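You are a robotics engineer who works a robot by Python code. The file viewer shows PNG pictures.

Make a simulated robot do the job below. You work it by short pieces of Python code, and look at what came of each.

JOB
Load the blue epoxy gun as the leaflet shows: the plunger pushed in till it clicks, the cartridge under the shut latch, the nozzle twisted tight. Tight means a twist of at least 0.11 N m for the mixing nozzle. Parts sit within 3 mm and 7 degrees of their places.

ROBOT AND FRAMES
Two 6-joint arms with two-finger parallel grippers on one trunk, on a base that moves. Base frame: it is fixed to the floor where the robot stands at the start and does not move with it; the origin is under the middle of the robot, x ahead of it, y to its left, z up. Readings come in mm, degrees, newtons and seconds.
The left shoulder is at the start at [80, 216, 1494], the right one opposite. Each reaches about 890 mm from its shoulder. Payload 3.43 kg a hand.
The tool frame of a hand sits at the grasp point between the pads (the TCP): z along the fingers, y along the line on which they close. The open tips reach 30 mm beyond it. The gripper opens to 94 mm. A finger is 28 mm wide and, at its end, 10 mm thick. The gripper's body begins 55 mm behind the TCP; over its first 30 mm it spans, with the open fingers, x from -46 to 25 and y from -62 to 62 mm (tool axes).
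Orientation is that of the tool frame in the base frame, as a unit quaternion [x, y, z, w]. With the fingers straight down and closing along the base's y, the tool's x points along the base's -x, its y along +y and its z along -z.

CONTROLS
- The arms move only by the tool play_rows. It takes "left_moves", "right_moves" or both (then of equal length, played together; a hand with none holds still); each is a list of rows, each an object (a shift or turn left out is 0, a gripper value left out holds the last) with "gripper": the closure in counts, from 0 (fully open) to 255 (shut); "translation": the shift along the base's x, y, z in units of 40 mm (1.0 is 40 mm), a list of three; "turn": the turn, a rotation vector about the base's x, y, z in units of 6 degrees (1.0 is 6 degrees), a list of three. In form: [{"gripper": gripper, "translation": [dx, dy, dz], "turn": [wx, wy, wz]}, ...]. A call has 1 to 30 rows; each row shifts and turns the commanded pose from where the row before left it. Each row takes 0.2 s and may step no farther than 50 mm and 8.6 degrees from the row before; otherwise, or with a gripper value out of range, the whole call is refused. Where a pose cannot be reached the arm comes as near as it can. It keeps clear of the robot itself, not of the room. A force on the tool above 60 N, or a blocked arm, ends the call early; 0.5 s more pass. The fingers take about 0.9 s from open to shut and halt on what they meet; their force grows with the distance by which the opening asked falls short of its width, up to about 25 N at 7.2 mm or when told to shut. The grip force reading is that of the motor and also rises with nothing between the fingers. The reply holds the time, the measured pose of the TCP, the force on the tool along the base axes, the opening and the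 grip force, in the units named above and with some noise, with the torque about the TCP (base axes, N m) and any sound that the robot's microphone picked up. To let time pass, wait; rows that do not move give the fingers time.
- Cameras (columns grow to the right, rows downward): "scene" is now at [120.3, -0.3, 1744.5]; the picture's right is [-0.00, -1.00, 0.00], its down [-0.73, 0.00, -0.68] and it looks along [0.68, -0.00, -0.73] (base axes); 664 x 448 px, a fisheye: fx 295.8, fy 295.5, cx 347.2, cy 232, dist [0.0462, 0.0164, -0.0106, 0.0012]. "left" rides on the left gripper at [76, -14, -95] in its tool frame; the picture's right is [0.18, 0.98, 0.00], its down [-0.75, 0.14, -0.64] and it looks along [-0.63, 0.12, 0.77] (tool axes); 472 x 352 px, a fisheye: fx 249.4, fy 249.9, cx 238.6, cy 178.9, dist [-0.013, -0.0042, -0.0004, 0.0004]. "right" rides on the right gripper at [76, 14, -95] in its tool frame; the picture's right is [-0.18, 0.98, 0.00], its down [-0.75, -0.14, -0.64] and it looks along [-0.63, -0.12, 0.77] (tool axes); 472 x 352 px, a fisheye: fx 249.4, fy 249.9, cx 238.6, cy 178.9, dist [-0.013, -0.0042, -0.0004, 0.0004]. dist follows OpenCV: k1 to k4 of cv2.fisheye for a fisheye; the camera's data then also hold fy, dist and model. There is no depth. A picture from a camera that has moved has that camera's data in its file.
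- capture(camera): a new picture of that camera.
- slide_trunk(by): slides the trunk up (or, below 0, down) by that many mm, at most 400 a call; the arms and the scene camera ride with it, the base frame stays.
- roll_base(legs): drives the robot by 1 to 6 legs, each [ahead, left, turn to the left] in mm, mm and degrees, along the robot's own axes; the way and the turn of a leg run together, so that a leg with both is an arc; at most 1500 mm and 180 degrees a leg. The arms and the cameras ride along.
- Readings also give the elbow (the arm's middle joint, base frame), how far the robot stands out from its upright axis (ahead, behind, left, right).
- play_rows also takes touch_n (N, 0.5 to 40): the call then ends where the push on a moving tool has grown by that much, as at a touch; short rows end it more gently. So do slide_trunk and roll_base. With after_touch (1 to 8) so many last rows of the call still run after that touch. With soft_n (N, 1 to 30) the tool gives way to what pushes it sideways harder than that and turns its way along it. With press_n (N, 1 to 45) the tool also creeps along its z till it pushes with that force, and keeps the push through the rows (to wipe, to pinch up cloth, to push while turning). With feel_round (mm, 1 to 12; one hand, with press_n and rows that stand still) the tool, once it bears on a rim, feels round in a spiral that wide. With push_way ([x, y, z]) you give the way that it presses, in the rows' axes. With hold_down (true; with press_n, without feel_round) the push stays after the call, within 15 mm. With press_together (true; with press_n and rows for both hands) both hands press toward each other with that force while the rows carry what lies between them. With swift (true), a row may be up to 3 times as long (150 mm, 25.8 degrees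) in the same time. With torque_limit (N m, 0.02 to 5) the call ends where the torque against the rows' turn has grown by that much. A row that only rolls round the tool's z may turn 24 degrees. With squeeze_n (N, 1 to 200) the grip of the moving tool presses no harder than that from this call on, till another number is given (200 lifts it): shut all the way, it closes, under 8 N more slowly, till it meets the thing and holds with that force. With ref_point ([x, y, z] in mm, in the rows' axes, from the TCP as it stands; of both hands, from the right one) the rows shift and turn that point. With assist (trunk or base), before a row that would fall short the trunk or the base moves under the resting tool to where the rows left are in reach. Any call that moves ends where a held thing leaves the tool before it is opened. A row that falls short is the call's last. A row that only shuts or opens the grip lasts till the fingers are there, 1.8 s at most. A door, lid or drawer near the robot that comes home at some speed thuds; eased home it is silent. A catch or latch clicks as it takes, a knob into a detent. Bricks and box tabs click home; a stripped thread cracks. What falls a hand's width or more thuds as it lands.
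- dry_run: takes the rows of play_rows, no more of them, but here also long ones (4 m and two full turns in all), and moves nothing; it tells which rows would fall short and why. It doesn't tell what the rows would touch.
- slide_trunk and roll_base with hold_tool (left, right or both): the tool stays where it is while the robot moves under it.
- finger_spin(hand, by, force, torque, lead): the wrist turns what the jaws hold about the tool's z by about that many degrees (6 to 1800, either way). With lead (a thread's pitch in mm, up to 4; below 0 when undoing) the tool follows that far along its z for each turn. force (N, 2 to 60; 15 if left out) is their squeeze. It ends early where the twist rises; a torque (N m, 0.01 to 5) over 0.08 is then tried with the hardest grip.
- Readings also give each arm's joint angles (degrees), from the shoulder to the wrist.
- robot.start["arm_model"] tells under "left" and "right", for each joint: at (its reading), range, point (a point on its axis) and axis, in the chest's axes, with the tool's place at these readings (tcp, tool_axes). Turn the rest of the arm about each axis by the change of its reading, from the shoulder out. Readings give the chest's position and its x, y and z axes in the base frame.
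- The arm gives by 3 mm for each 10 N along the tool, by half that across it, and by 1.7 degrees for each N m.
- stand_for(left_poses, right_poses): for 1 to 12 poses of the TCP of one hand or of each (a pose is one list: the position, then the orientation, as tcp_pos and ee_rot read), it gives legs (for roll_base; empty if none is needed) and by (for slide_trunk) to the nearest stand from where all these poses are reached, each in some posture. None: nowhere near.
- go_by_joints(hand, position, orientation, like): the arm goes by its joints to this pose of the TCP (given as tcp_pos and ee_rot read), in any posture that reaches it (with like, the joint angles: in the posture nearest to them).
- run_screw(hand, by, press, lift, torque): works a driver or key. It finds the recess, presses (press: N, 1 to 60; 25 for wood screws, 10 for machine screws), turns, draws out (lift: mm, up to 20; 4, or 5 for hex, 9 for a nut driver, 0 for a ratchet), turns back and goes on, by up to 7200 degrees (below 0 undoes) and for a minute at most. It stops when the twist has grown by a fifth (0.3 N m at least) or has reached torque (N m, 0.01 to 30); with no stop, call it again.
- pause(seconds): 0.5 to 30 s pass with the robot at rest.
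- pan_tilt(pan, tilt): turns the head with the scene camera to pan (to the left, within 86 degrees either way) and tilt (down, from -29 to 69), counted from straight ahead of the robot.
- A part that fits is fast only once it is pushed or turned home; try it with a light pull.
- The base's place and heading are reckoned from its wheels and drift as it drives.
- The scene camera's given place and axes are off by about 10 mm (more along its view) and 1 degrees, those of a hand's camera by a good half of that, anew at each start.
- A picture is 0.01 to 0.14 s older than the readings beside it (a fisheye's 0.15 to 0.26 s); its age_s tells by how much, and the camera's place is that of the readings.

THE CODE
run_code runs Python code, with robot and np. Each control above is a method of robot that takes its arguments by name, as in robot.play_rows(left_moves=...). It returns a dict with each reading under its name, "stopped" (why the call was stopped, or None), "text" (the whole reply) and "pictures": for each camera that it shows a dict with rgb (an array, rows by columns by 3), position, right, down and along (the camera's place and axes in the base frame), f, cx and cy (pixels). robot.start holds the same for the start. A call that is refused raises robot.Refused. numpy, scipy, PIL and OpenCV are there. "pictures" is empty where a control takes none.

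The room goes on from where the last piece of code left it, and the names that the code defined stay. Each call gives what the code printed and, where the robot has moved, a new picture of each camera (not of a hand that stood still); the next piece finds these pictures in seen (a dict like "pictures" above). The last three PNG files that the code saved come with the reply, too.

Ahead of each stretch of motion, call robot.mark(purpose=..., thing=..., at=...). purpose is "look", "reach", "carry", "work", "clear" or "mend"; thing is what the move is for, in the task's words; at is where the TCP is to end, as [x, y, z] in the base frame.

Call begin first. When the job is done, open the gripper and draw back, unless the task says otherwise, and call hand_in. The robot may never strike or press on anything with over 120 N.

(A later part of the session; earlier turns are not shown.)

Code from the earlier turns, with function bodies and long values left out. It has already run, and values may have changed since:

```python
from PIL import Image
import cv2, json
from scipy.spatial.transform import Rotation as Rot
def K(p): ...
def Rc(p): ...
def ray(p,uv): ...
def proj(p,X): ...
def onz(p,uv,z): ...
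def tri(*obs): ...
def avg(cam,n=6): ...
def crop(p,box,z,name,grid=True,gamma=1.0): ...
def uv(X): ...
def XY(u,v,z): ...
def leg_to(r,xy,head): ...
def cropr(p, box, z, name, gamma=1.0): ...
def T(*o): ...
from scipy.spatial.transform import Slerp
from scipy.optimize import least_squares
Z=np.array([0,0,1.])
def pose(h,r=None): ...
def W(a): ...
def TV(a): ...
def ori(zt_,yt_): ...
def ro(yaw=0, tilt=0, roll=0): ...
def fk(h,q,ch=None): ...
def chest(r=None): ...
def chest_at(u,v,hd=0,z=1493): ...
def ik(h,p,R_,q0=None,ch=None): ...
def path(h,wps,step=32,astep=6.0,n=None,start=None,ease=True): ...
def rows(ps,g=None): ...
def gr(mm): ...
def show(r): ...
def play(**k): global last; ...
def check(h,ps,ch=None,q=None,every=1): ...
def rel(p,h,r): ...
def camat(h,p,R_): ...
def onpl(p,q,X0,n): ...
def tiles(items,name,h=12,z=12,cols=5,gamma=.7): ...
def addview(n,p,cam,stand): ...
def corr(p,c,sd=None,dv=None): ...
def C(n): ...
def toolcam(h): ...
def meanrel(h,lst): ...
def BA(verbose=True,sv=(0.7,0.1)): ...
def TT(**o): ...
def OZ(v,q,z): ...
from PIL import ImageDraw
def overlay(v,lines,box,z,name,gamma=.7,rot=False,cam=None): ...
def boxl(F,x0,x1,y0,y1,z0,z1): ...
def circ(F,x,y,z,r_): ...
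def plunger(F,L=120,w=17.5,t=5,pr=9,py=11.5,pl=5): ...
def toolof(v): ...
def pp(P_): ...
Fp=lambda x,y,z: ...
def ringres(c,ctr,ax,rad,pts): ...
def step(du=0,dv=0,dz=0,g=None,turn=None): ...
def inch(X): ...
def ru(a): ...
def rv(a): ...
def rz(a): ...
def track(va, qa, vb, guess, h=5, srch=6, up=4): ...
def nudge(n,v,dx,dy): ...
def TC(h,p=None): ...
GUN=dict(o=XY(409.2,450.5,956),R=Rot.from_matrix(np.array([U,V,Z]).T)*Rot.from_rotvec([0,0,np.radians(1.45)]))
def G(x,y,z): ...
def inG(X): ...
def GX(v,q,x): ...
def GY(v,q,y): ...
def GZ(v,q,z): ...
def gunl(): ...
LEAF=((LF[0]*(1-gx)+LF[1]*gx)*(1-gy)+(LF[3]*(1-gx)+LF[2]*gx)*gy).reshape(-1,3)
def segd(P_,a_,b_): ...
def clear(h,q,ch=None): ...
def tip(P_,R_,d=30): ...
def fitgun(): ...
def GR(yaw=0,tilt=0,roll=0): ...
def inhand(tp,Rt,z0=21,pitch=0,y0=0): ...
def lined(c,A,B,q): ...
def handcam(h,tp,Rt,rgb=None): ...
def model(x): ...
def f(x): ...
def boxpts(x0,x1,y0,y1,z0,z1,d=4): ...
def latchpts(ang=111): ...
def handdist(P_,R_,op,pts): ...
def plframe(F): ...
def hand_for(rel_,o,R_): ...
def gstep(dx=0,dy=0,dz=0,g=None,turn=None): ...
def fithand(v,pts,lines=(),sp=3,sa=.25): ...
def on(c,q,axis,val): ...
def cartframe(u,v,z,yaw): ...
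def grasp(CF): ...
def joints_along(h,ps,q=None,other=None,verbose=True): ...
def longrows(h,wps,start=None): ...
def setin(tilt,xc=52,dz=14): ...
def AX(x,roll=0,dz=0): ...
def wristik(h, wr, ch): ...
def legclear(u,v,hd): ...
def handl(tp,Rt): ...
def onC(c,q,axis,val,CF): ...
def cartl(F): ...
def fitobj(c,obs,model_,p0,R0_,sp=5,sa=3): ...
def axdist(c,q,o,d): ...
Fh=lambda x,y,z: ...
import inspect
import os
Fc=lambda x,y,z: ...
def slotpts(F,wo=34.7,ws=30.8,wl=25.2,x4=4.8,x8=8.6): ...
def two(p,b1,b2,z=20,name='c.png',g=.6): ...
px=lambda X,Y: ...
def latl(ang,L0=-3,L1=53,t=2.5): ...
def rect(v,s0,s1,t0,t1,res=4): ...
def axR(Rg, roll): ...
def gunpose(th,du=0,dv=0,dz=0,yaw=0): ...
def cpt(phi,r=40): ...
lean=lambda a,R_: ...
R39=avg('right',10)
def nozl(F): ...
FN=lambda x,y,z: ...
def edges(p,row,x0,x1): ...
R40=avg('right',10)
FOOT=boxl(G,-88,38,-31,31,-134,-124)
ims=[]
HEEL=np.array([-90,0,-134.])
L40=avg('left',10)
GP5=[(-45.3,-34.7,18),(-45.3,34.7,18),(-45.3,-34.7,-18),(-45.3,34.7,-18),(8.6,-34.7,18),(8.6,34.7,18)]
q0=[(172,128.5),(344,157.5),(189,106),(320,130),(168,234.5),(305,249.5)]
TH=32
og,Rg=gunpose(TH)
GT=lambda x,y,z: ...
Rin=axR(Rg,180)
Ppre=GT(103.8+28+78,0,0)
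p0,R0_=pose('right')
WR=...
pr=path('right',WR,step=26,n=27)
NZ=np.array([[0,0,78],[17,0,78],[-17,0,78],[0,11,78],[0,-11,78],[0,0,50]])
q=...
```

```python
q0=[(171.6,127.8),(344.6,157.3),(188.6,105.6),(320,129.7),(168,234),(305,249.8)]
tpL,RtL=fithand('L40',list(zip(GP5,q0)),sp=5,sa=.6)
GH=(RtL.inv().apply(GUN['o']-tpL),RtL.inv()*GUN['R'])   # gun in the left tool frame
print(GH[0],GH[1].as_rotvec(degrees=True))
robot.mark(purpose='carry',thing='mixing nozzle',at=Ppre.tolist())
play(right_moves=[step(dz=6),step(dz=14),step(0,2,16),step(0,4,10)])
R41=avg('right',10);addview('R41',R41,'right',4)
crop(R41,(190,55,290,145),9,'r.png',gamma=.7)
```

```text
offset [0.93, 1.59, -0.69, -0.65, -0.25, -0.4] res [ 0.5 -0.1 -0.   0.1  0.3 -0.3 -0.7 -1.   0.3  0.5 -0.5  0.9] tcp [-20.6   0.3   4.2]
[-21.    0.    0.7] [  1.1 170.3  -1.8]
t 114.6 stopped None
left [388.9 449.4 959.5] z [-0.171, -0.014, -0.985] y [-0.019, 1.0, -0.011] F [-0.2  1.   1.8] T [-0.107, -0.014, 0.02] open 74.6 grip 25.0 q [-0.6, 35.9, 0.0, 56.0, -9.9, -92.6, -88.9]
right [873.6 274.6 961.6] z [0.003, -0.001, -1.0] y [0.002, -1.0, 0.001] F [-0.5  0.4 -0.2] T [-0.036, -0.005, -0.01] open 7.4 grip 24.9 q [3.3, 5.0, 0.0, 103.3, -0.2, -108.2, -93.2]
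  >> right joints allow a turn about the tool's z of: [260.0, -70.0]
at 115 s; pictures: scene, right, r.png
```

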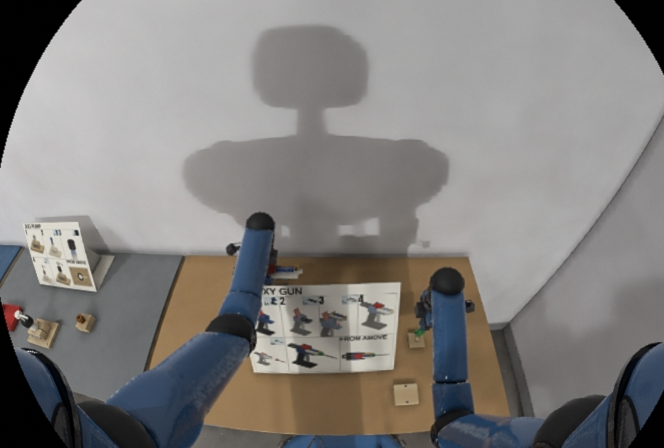

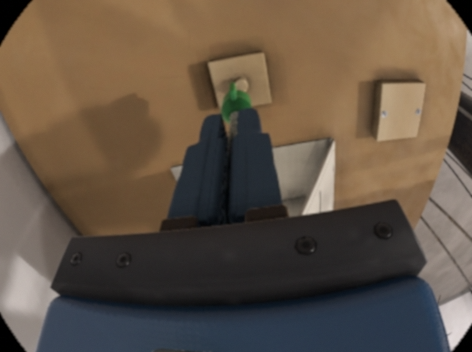

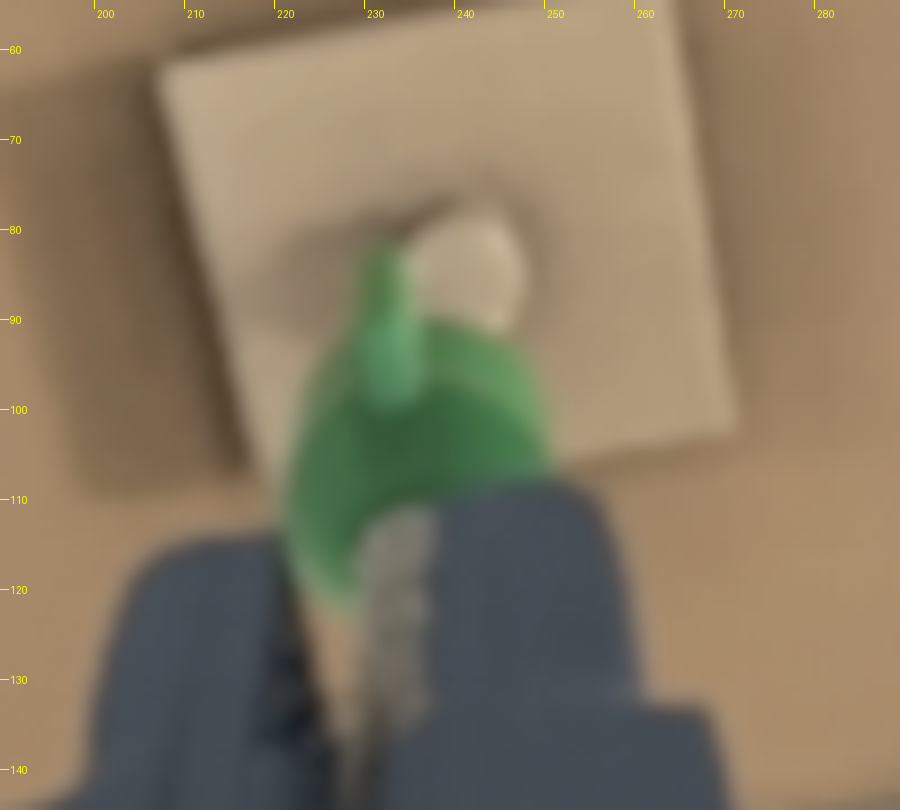

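```python
WR=[(XY(880,340,1000),lean(3,ro(90,3))),(XY(850,425,1058),lean(2,GR(90,22))),(XY(745,458,1095),GR(90,43)),(GT(252,0,-6),GR(90,56)),(Ppre,Rin)]
N=24
pr=path('right',WR,step=26,n=N)
q=None;mn=[]
for i,(p,R_) in enumerate(pr):
    q,e=ik('right',p,R_,q);mn.append((round(q[3]),round(q[5]),round(e,1))+clear('right',q))
print(np.array(mn).min(0),np.array(mn).max(0))
pl0,Rl0=pose('left');Hh=G(*HEEL);gy=GUN['R'].apply([0,1,0])
s=np.clip(np.arange(N+1)/16,0,1);s=s*s*(3-2*s)
pl=[]
for a in s:
    Q=Rot.from_rotvec(-gy*np.radians(TH*a));pl.append((Hh+Q.apply(pl0-Hh)-Z*1.0*a,Q*Rl0))
q=None;mn=[]
for p,R_ in pl:
    q,e=ik('left',p,R_,q);mn.append((round(q[3]),round(q[5]),round(e,1))+clear('left',q))
print(np.array(mn).min(0),np.array(mn).max(0))
d=robot.dry_run(left_moves=rows(pl),right_moves=rows(pr));print(d['text'][:300])
```

```text
[  51. -111.    0.  107.   35.] [103. -79.   0. 170.  72.]
[ 43. -95.   0.  72.  69.] [ 58. -92.   0. 124.  84.]
every row is in reach
at 115 s; pictures: scene
```

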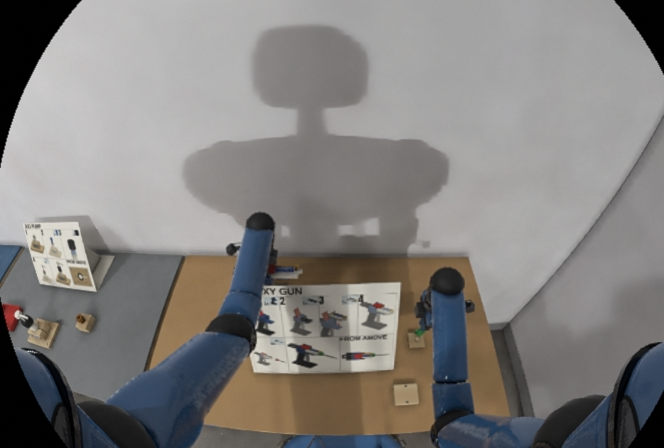

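```python
play(left_moves=rows(pl),right_moves=rows(pr))
L42=avg('left',8);addview('L42',L42,'left',4);R42=avg('right',12);addview('R42',R42,'right',4);S42=avg('scene',6);addview('P42',S42,'scene',4)
def gunl2(F): return boxl(F,-45.3,8.6,-34.7,34.7,-18,18)+boxl(F,0,58.7,-20,20,-16,-12.4)
overlay('R42',gunl2(GT)+cartl(lambda x,y,z:GT(x+.5,y,z-.4)),(170,20,310,150),8,'o.png')
crop(R42,(170,20,310,150),8,'r.png',gamma=.7)
Image.fromarray(np.hstack([L40['rgb'],L42['rgb']])).resize((1888,704),Image.BICUBIC).save('l.png')
```

```text
t 119.8 stopped None
left [306.4 446.9 976.6] z [0.377, 0.004, -0.926] y [-0.022, 1.0, -0.005] F [ 2.5 -0.6  2.9] T [-0.003, -0.188, 0.01] open 74.6 grip 24.7 q [19.0, 42.8, 0.0, 43.8, 21.2, -93.9, -107.8]
right [ 502.1  451.8 1092.6] z [-0.845, -0.024, -0.535] y [0.028, -1.0, 0.002] F [-0.1 -0.3 -0.2] T [0.005, -0.013, 0.02] open 7.4 grip 25.3 q [-17.2, 42.3, 0.0, 51.5, 55.9, -78.7, -78.0]
  >> left joints allow a turn about the tool's z of: [60.0, -280.0]
  >> right joints allow a turn about the tool's z of: [250.0, -90.0]
at 120 s; pictures: scene, right, left, o.png, r.png, l.png
```

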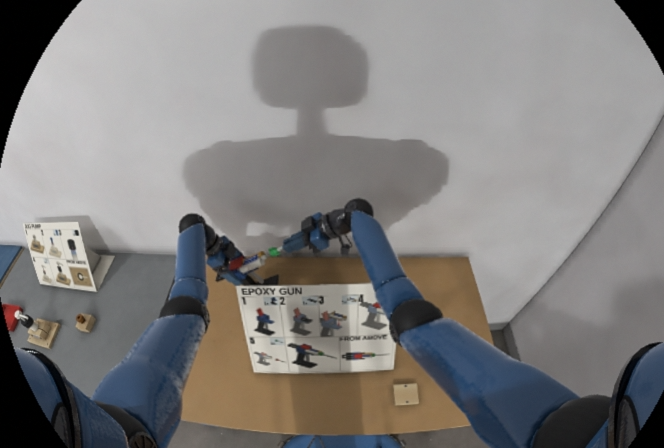

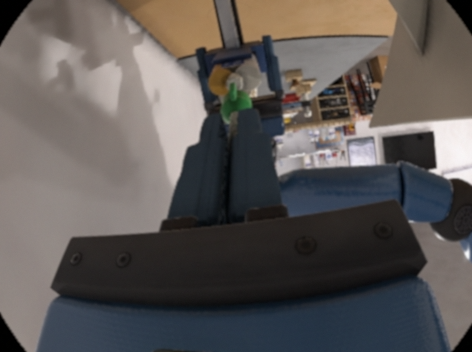

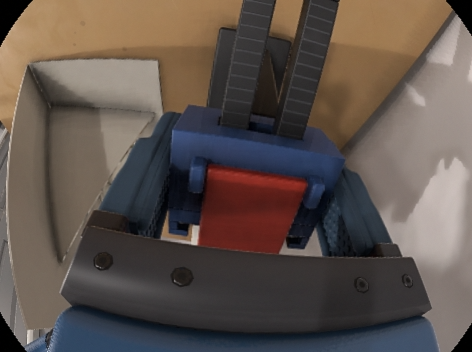

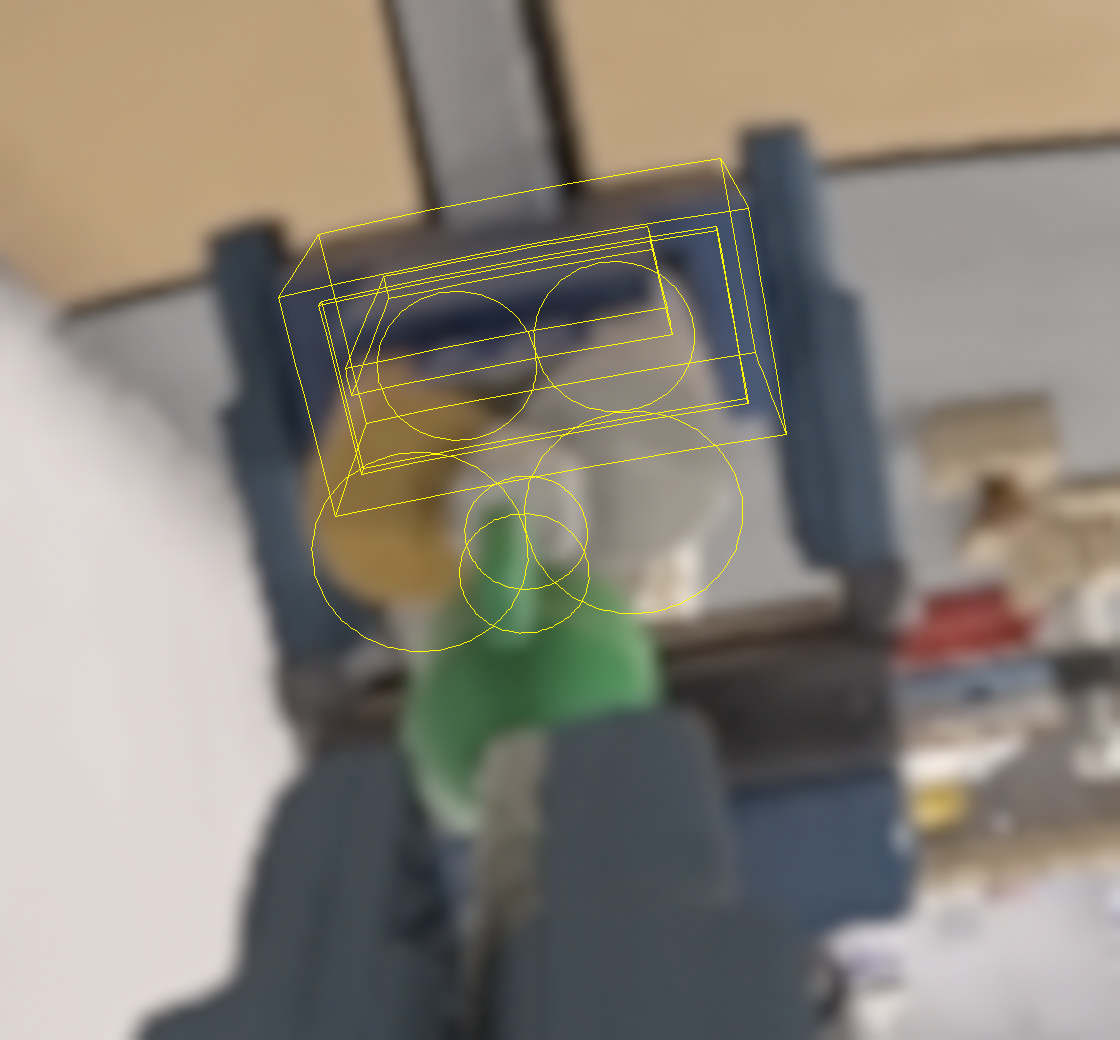

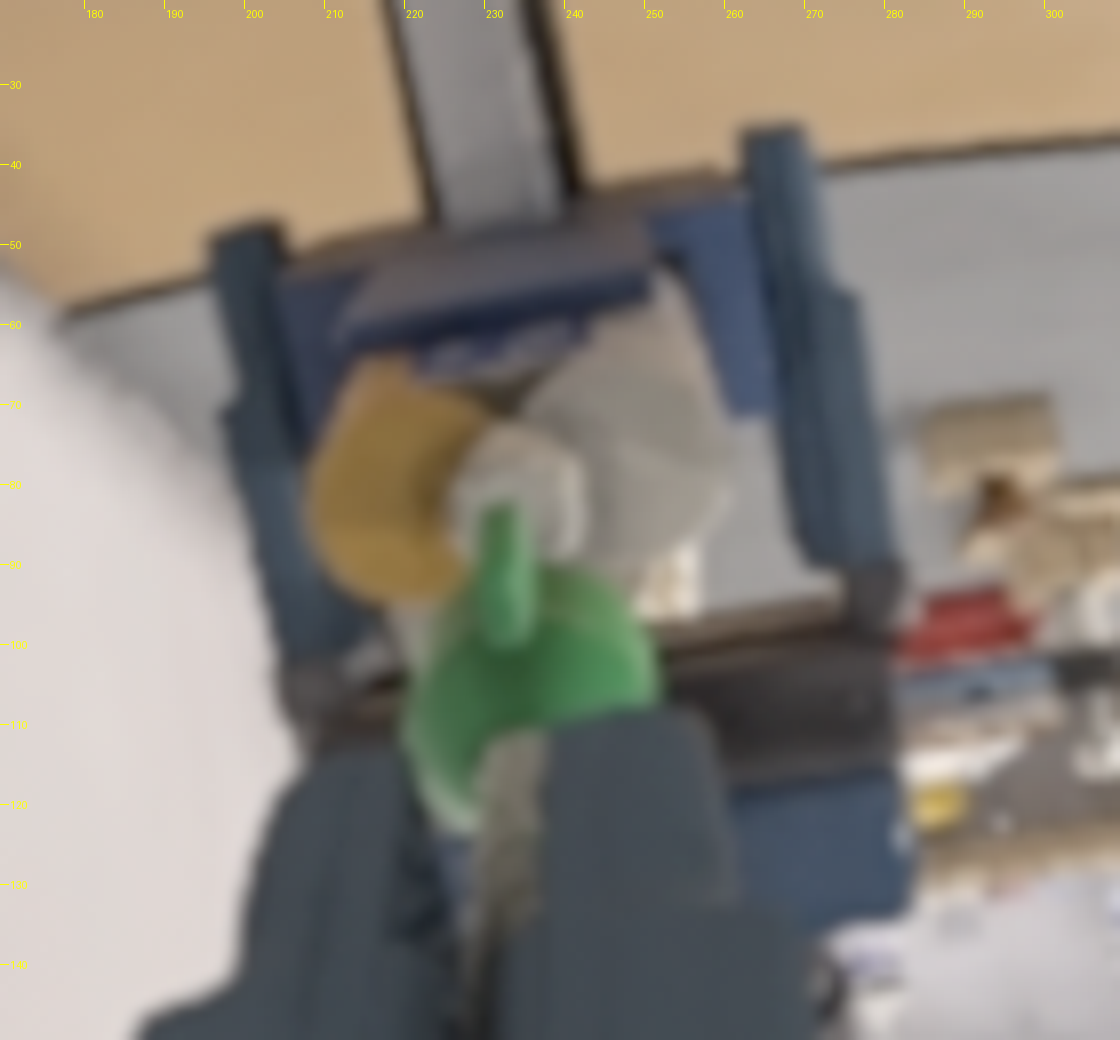

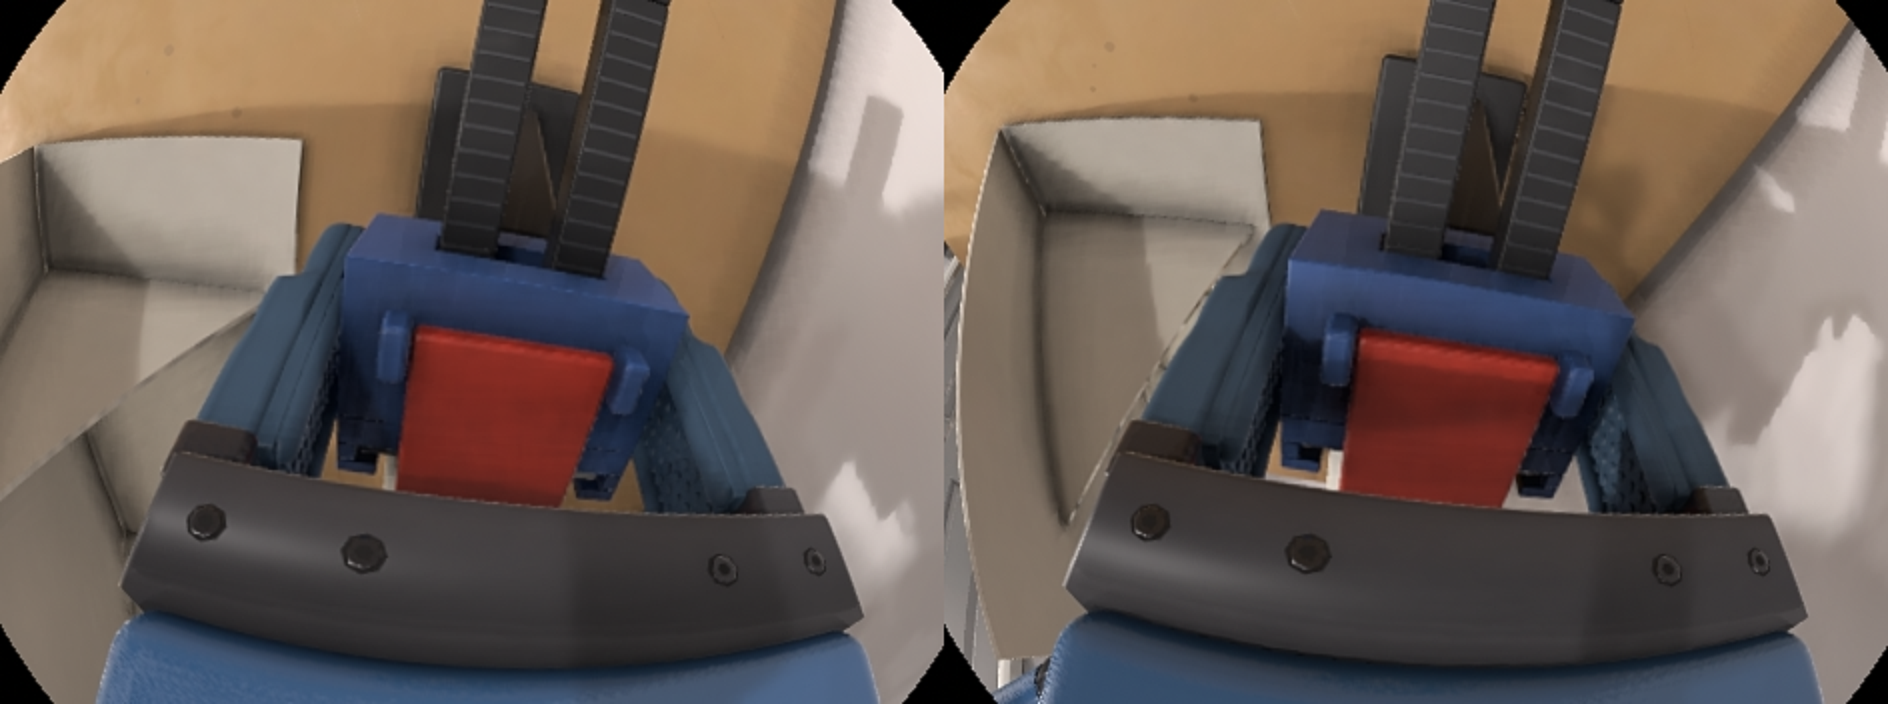

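```python
q1=[(171.6,129.8),(344.6,159.3),(188.6,105),(320,129.2),(168.5,233),(305.3,248.8)]
tiles([(L42,q) for q in q1]+[(L42,(219.5,28)),(L42,(290,39.5)),(L40,(219.5,34)),(L40,(288,46))],'t.png',h=9,z=16,cols=5,gamma=.6)
R42=avg('right',24);addview('R42',R42,'right',4)
a=R42['rgb'].astype(float);a=cv2.resize(a[35:105,195:275],None,fx=18,fy=18,interpolation=cv2.INTER_CUBIC)
b=a+1.2*(a-cv2.GaussianBlur(a,(0,0),30));b=np.clip((b-20)*1.5,0,255).astype(np.uint8)
im=Image.fromarray(b);d=ImageDraw.Draw(im)
for u_ in range(200,275,10): d.line([((u_-195+.5)*18,0),((u_-195+.5)*18,10)],fill=(255,0,0));d.text(((u_-195+.5)*18+2,10),str(u_),fill=(255,0,0))
for v_ in range(40,105,10): d.line([(0,(v_-35+.5)*18),(10,(v_-35+.5)*18)],fill=(255,0,0));d.text((12,(v_-35+.5)*18-5),str(v_),fill=(255,0,0))
im.save('r.png')
```

```text
at 120 s; pictures: t.png, r.png
```

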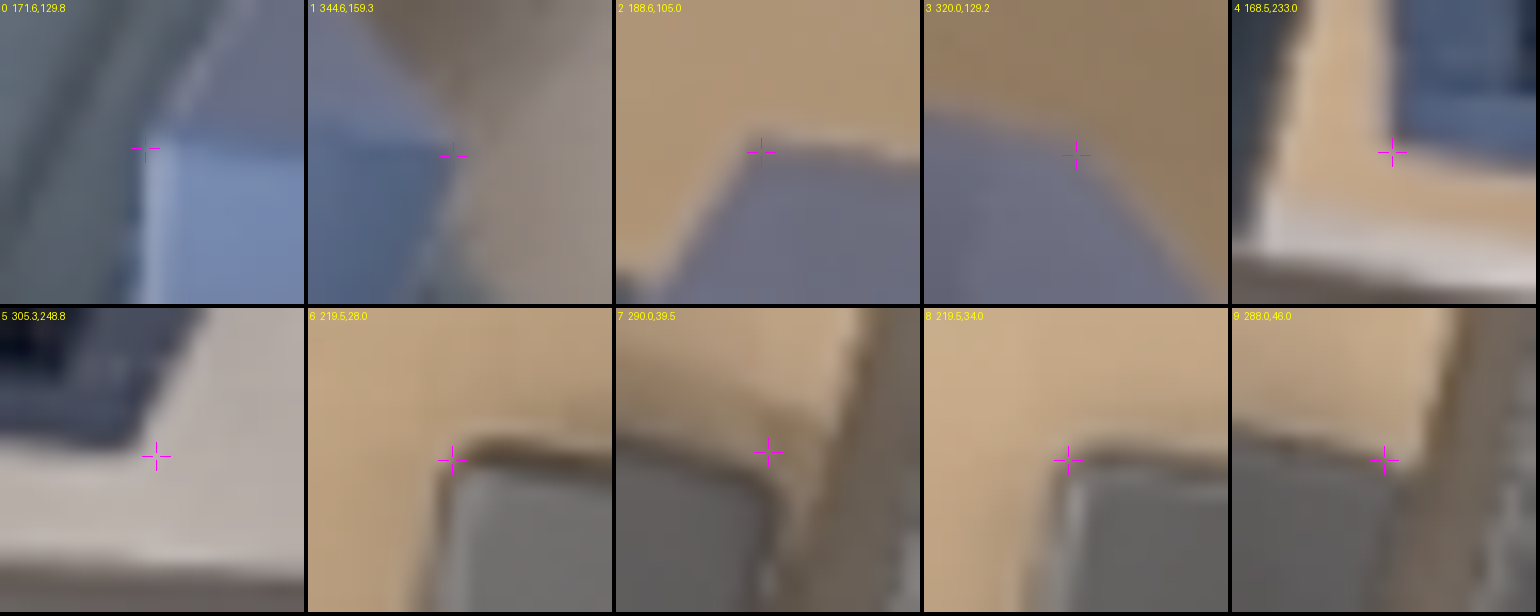

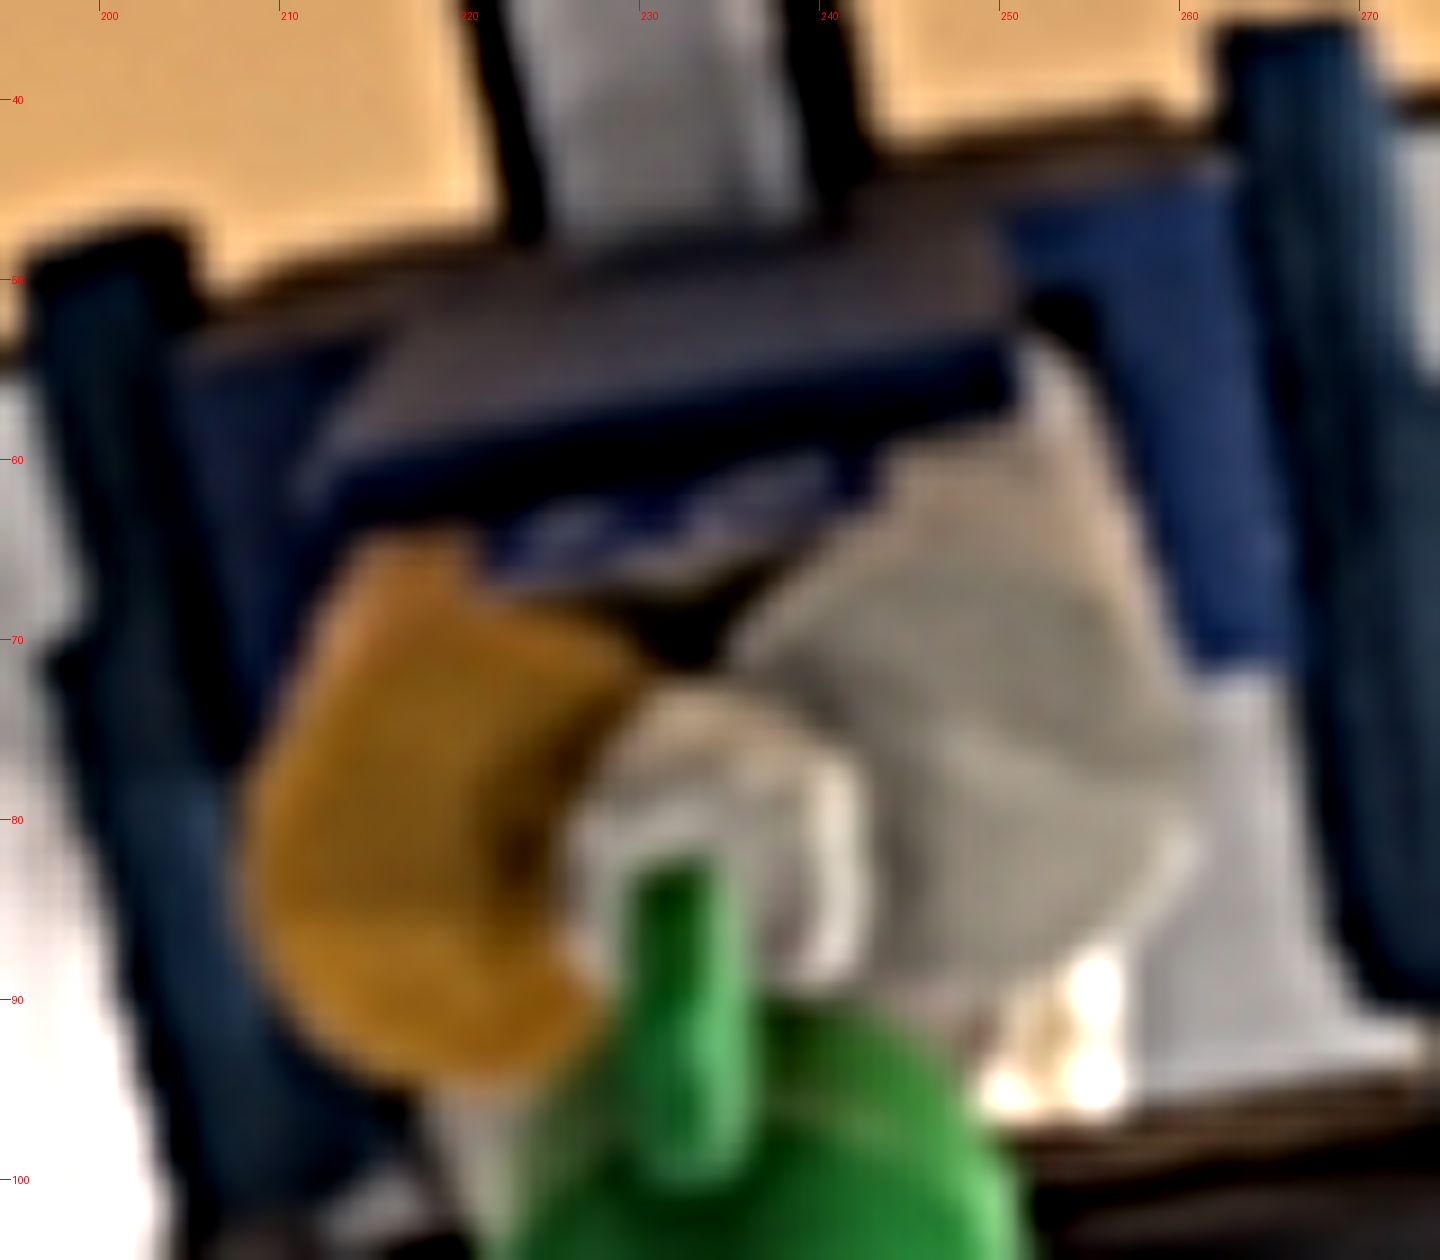

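```python
tcl=TC('left')
# foot corner from the level picture
Fo=GH[0];FR_=GH[1]
def onloc(cam,q,o,R_,z):
    d=R_.inv().apply(ray(cam,q));p=R_.inv().apply(cam['position']-o);return p+d*(z-p[2])/d[2]
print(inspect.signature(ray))
fc=onloc(tcl,(219.2,33.4),Fo,FR_,-125);print('foot corner',fc)
M={i:np.array(GP5[i]) for i in range(6)};M[6]=fc
ob={0:(171.6,129.3),1:(344.6,159.0),2:(188.2,104.3),3:(320.2,128.6),4:(168.3,232.8),5:(304,248.5),6:(219.3,26.9)}
GH2=fitobj(tcl,ob,M,GH[0],GH[1],sp=2,sa=3)
tpL,RtL=toolof('L42');oL=tpL+RtL.apply(GH2[0]);RL_=RtL*GH2[1]
print('left says',uv(oL),(GUN['R'].inv()*RL_).as_rotvec(degrees=True),'outlet',uv(oL+RL_.apply([103.8+.5,0,-.4])),'heel',uv(oL+RL_.apply(HEEL)))
tpR,RtR=toolof('R42');tcr=TC('right',R42)
o0=RtR.inv().apply(oL-tpR);R0r=RtR.inv()*RL_
MR={'mid':(90.9,0,-.4),'amb':(90.9,12.5,-.4),'wh':(90.9,-12.5,-.4),'shf':(58.8,19.8,-16),'shn':(58.8,-19.8,-16),'shnt':(58.8,-19.8,-12.4),'bnl':(8.6,-34.7,-18),'bfl':(8.6,34.7,-18),'lipi':(8.6,-25.2,18),'lipo':(8.6,-34.7,18)}
MR={k:np.array(v) for k,v in MR.items()}
obr={'mid':(234.3,80.3),'amb':(220.6,82.6),'wh':(248.4,77.8),'shf':(211.9,60.6),'shn':(250.6,52.8),'shnt':(250.9,57.2),'bnl':(263.4,44.2),'bfl':(204.5,55),'lipi':(259.5,72.2),'lipo':(267.5,71.2)}
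print('pred outlet tip in right tool',o0+R0r.apply([104.3,0,-.4]),'axis',np.round(R0r.apply([-1,0,0]),3).tolist())
for k in obr: print(k,proj(tcr,o0+R0r.apply(MR[k]))-obr[k],end='; ')
oR,RR=fitobj(tcr,obr,MR,o0,R0r,sp=2,sa=.7)
print('outlet tip in right tool',oR+RR.apply([104.3,0,-.4]),'base',oR+RR.apply([90.9,0,-.4]),'axis',np.round(RR.apply([-1,0,0]),3).tolist())
FT=lambda x,y,z: oR+RR.apply([x,y,z])
FNz=lambda x,y,z: np.array([.3+z,y,78-x])
def nozl(F): return [(circ(F,x,0,0,r),(255,0,255)) for x,r in[(0,10.5),(14,10.5),(22,4.2)]]
overlay('R42',gunl2(FT)+[circ(FT,90.9,y,-.4,12) for y in(-12.5,12.5)]+[circ(FT,x,0,-.4,7.4) for x in(90.9,104.3)]+nozl(FNz),(195,35,275,130),12,'o.png',cam=tcr)
```

```text
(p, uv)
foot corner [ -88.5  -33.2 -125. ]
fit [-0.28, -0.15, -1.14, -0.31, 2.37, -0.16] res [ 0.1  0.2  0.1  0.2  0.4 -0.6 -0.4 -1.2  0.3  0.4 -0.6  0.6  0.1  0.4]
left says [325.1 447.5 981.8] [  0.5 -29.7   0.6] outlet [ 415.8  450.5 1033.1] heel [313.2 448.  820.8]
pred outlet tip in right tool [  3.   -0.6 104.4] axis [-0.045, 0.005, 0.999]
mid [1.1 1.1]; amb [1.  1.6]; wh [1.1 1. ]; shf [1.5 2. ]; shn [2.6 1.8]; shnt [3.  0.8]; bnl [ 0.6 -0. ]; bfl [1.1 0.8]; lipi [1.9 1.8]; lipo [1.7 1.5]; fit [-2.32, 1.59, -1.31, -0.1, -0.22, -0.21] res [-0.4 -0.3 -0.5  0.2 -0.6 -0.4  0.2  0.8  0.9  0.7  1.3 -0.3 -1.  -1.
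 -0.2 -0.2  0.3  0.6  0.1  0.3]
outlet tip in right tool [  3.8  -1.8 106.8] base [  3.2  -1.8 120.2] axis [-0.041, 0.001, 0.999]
at 120 s; pictures: o.png
```

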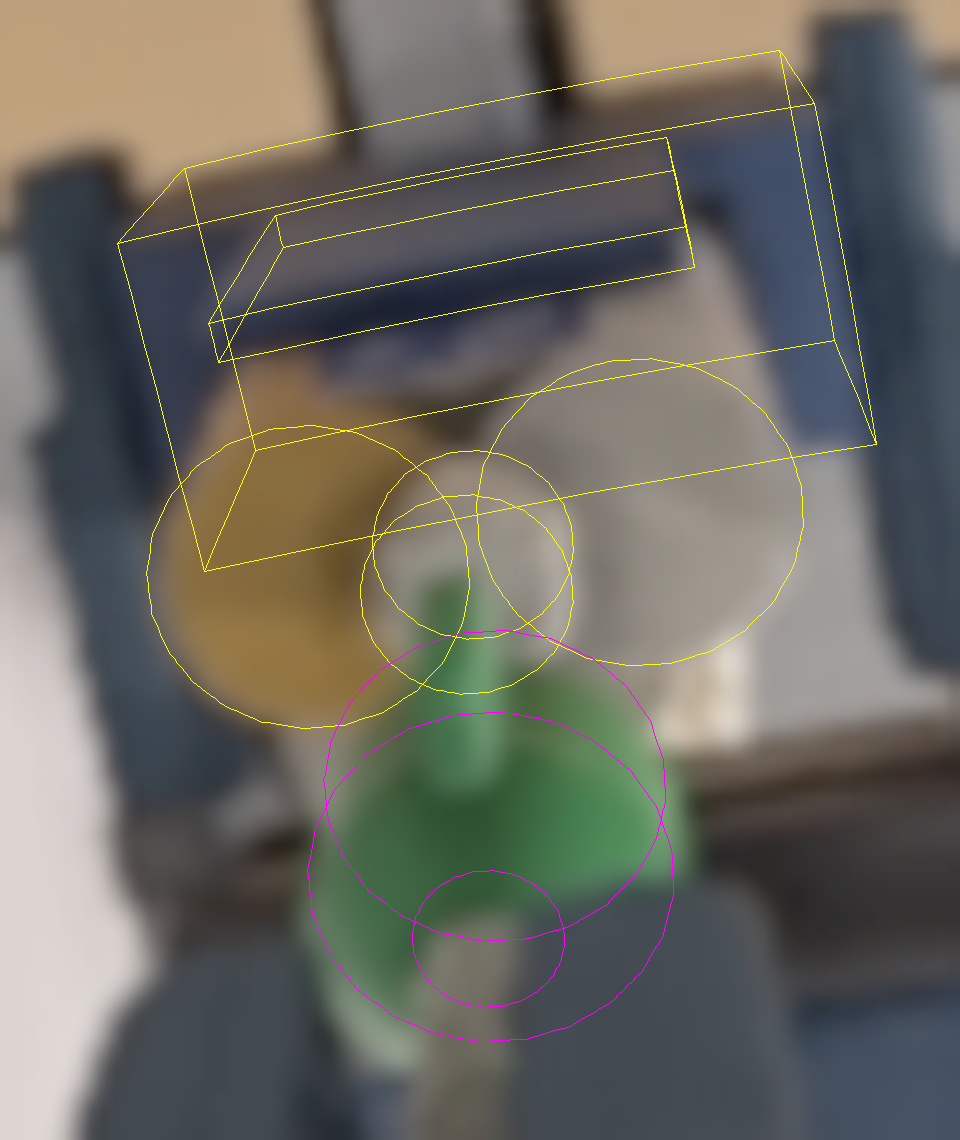

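```python
BM={'fr':np.array([25,-25,0.]),'nr':np.array([25,25,0.]),'fl':np.array([-25,-25,0.]),'nl':np.array([-25,25,0.])}
o39={'fr':(196.4,74.5),'nr':(264.6,62.0),'fl':(212,131.9)};o40={'fr':(196.0,78.0),'nr':(265.8,65.0),'nl':(274.8,125.6)};o41={'fr':(206.8,61.8),'nl':(271.6,102.3),'nr':(263,52.3)}
tiles([(R39,q) for q in o39.values()]+[(R40,q) for q in o40.values()]+[(R41,q) for q in o41.values()],'t.png',h=7,z=16,cols=6)
I=Rot.identity()
for ob,z0 in((o39,81),(o40,77.5),(o41,125)):
    o_,R_=fitobj(tcr,ob,BM,np.array([0,0,z0]),I,sp=3,sa=.3);print(o_)
def fitc(cam,pts,z,r=None):
    X=np.array([onloc(cam,q,np.zeros(3),I,z) for q in pts])[:,:2]
    f=lambda x:np.linalg.norm(X-x[:2],axis=1)-(x[2] if r is None else r)
    o=least_squares(f,[0,0,11]);return np.round(o.x,2).tolist(),np.round(np.abs(o.fun).max(),2)
crop(R41,(214,76,258,128),20,'a.png',gamma=.8);crop(R42,(214,76,258,128),20,'b.png',gamma=.8)
Image.fromarray(np.hstack([np.array(Image.open('a.png')),np.array(Image.open('b.png'))])).save('c.png');os.remove('a.png');os.remove('b.png')
```

```text
fit [-0.24, 0.45, 1.55, -0.03, 0.0, 0.24] res [-0.2  0.1 -0.1 -0.2  0.4  0.1]
[-0.2  0.4 82.5]
fit [-1.6, 0.8, 0.89, 0.01, 0.04, 0.03] res [ 0.1  0.  -0.1 -0.3  0.   0.2]
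[-1.6  0.8 78.4]
fit [-1.6, 2.98, 0.05, -0.03, 0.0, 0.05] res [ 0.1  0.4 -0.3  0.1  0.2 -0.6]
[ -1.6   3.  125.1]
at 120 s; pictures: t.png, c.png
```

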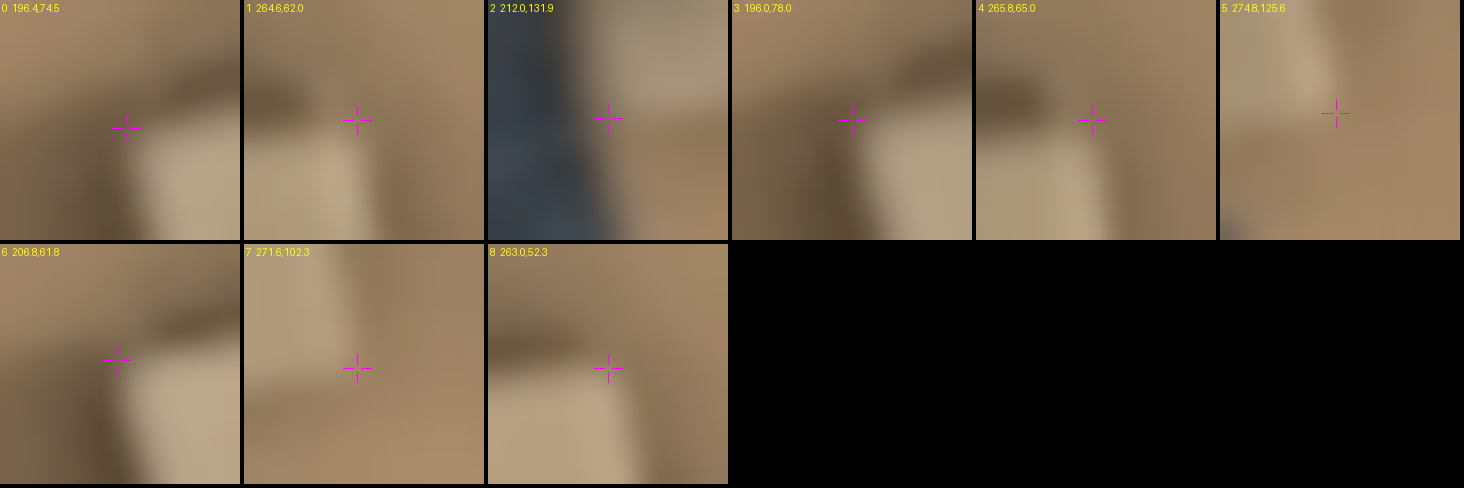

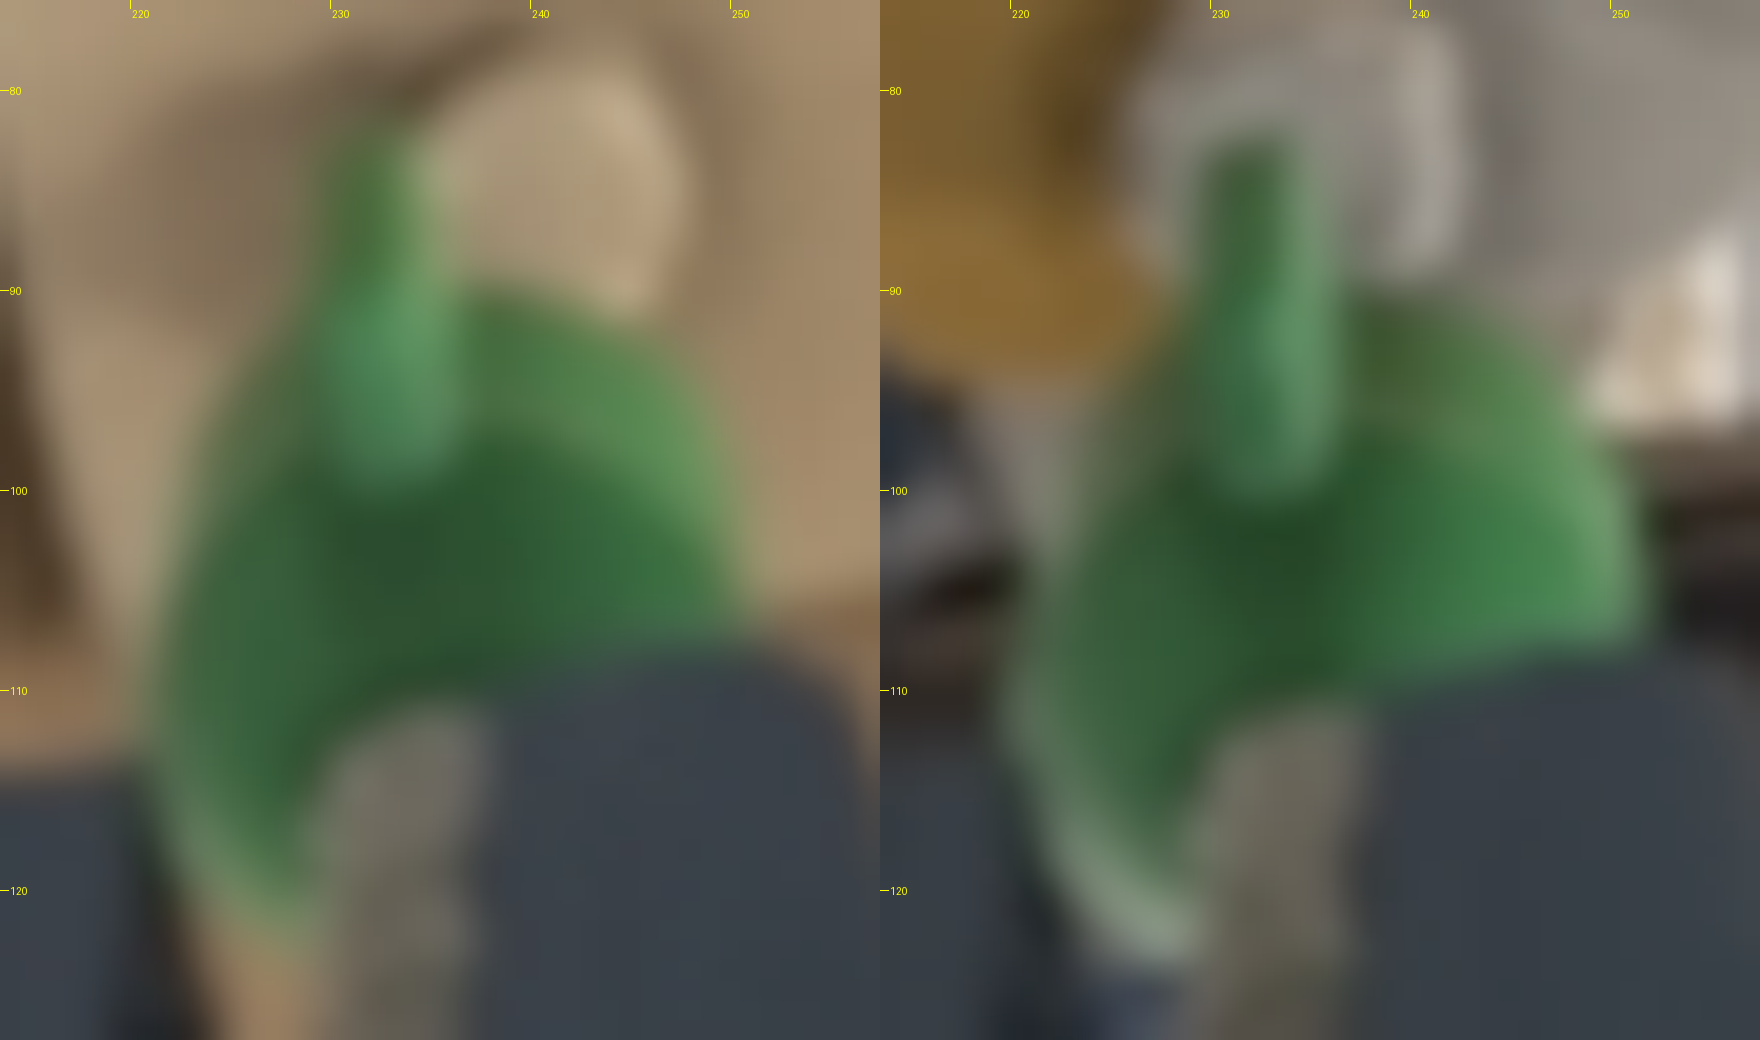

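```python
HUB=np.array([-1.4,.3,77.])
Ot=np.array([4.1,-1.8,106.]);ax=np.array([-.042,.002,1.]);ax/=np.linalg.norm(ax)
p0,R0_=pose('right')
Q=Rot.from_rotvec(np.cross([0,0,1.],ax));R1=R0_*Q
P1_=p0+R0_.apply(Ot-6*ax)-R1.apply(HUB)
AX=R0_.apply(ax)
ws=np.cumsum([.2,.35,.3,.15]);sl=Slerp([0,1],Rot.concatenate([R0_,R1]))
ps=[(p0,R0_)]+[(p0+(P1_-p0)*min(a,1),sl(min(a,1))) for a in ws]
play(right_moves=rows(ps)+[{}])
R43=avg('right',24);addview('R43',R43,'right',4)
def sharp(p,box,z,name,k=1.2,lines=None,cam=None):
    a=p['rgb'].astype(float);a=cv2.resize(a[box[1]:box[3],box[0]:box[2]],None,fx=z,fy=z,interpolation=cv2.INTER_CUBIC)
    b=a+k*(a-cv2.GaussianBlur(a,(0,0),1.7*z));b=np.clip((b-15)*1.4,0,255).astype(np.uint8)
    im=Image.fromarray(b);d=ImageDraw.Draw(im)
    for u_ in range(box[0]//10*10+10,box[2],10): x=(u_-box[0]+.5)*z;d.line([(x,0),(x,10)],fill=(255,0,0));d.text((x+2,10),str(u_),fill=(255,0,0))
    for v_ in range(box[1]//10*10+10,box[3],10): y=(v_-box[1]+.5)*z;d.line([(0,y),(10,y)],fill=(255,0,0));d.text((12,y-5),str(v_),fill=(255,0,0))
    for L in lines or []:
        col=(255,255,0)
        if isinstance(L,tuple): L,col=L
        L=np.array(L);L=np.vstack([np.linspace(L[i],L[i+1],6) for i in range(len(L)-1)]);d.line([tuple(x) for x in (proj(cam,L)-box[:2]+.5)*z],fill=col)
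    if name: im.save(name)
    return im
def ideal(gap,roll=0):
    Rz=Rot.from_rotvec([0,0,np.radians(roll)])
    F=lambda x,y,z: HUB+Rz.apply([-z,-y,gap+104.3-x])
    return [circ(F,90.9,y,0,12) for y in(-12.1,12.1)]+[circ(F,x,0,0,7.4) for x in(90.9,104.3)]+boxl(F,0,58.7,-19.5,19.5,-15.6,-12)+[(circ(lambda x,y,z:HUB+[z,y,-x],x,0,0,10.8),(255,0,255)) for x in(0,14)]
sharp(R43,(195,45,280,130),14,'o.png',lines=ideal(6),cam=tcr);sharp(R43,(195,45,280,130),14,'r.png')
```

```text
t 120.8 stopped None
left [306.4 446.9 976.6] z [0.377, 0.004, -0.926] y [-0.022, 1.0, -0.005] F [ 1.8 -0.3  2.9] T [-0.012, -0.183, 0.0] open 74.6 grip 25.0 q [19.0, 42.8, 0.0, 43.9, 21.1, -93.9, -107.8]
right [ 489.1  454.3 1074.1] z [-0.866, -0.025, -0.499] y [0.028, -1.0, -0.0] F [ 0.2 -0.2 -1. ] T [0.022, 0.0, 0.01] open 7.4 grip 25.6 q [-17.9, 44.5, 0.0, 42.6, 59.7, -74.3, -84.1]
  >> right joints allow a turn about the tool's z of: [250.0, -80.0]
at 121 s; pictures: scene, right, o.png, r.png
```

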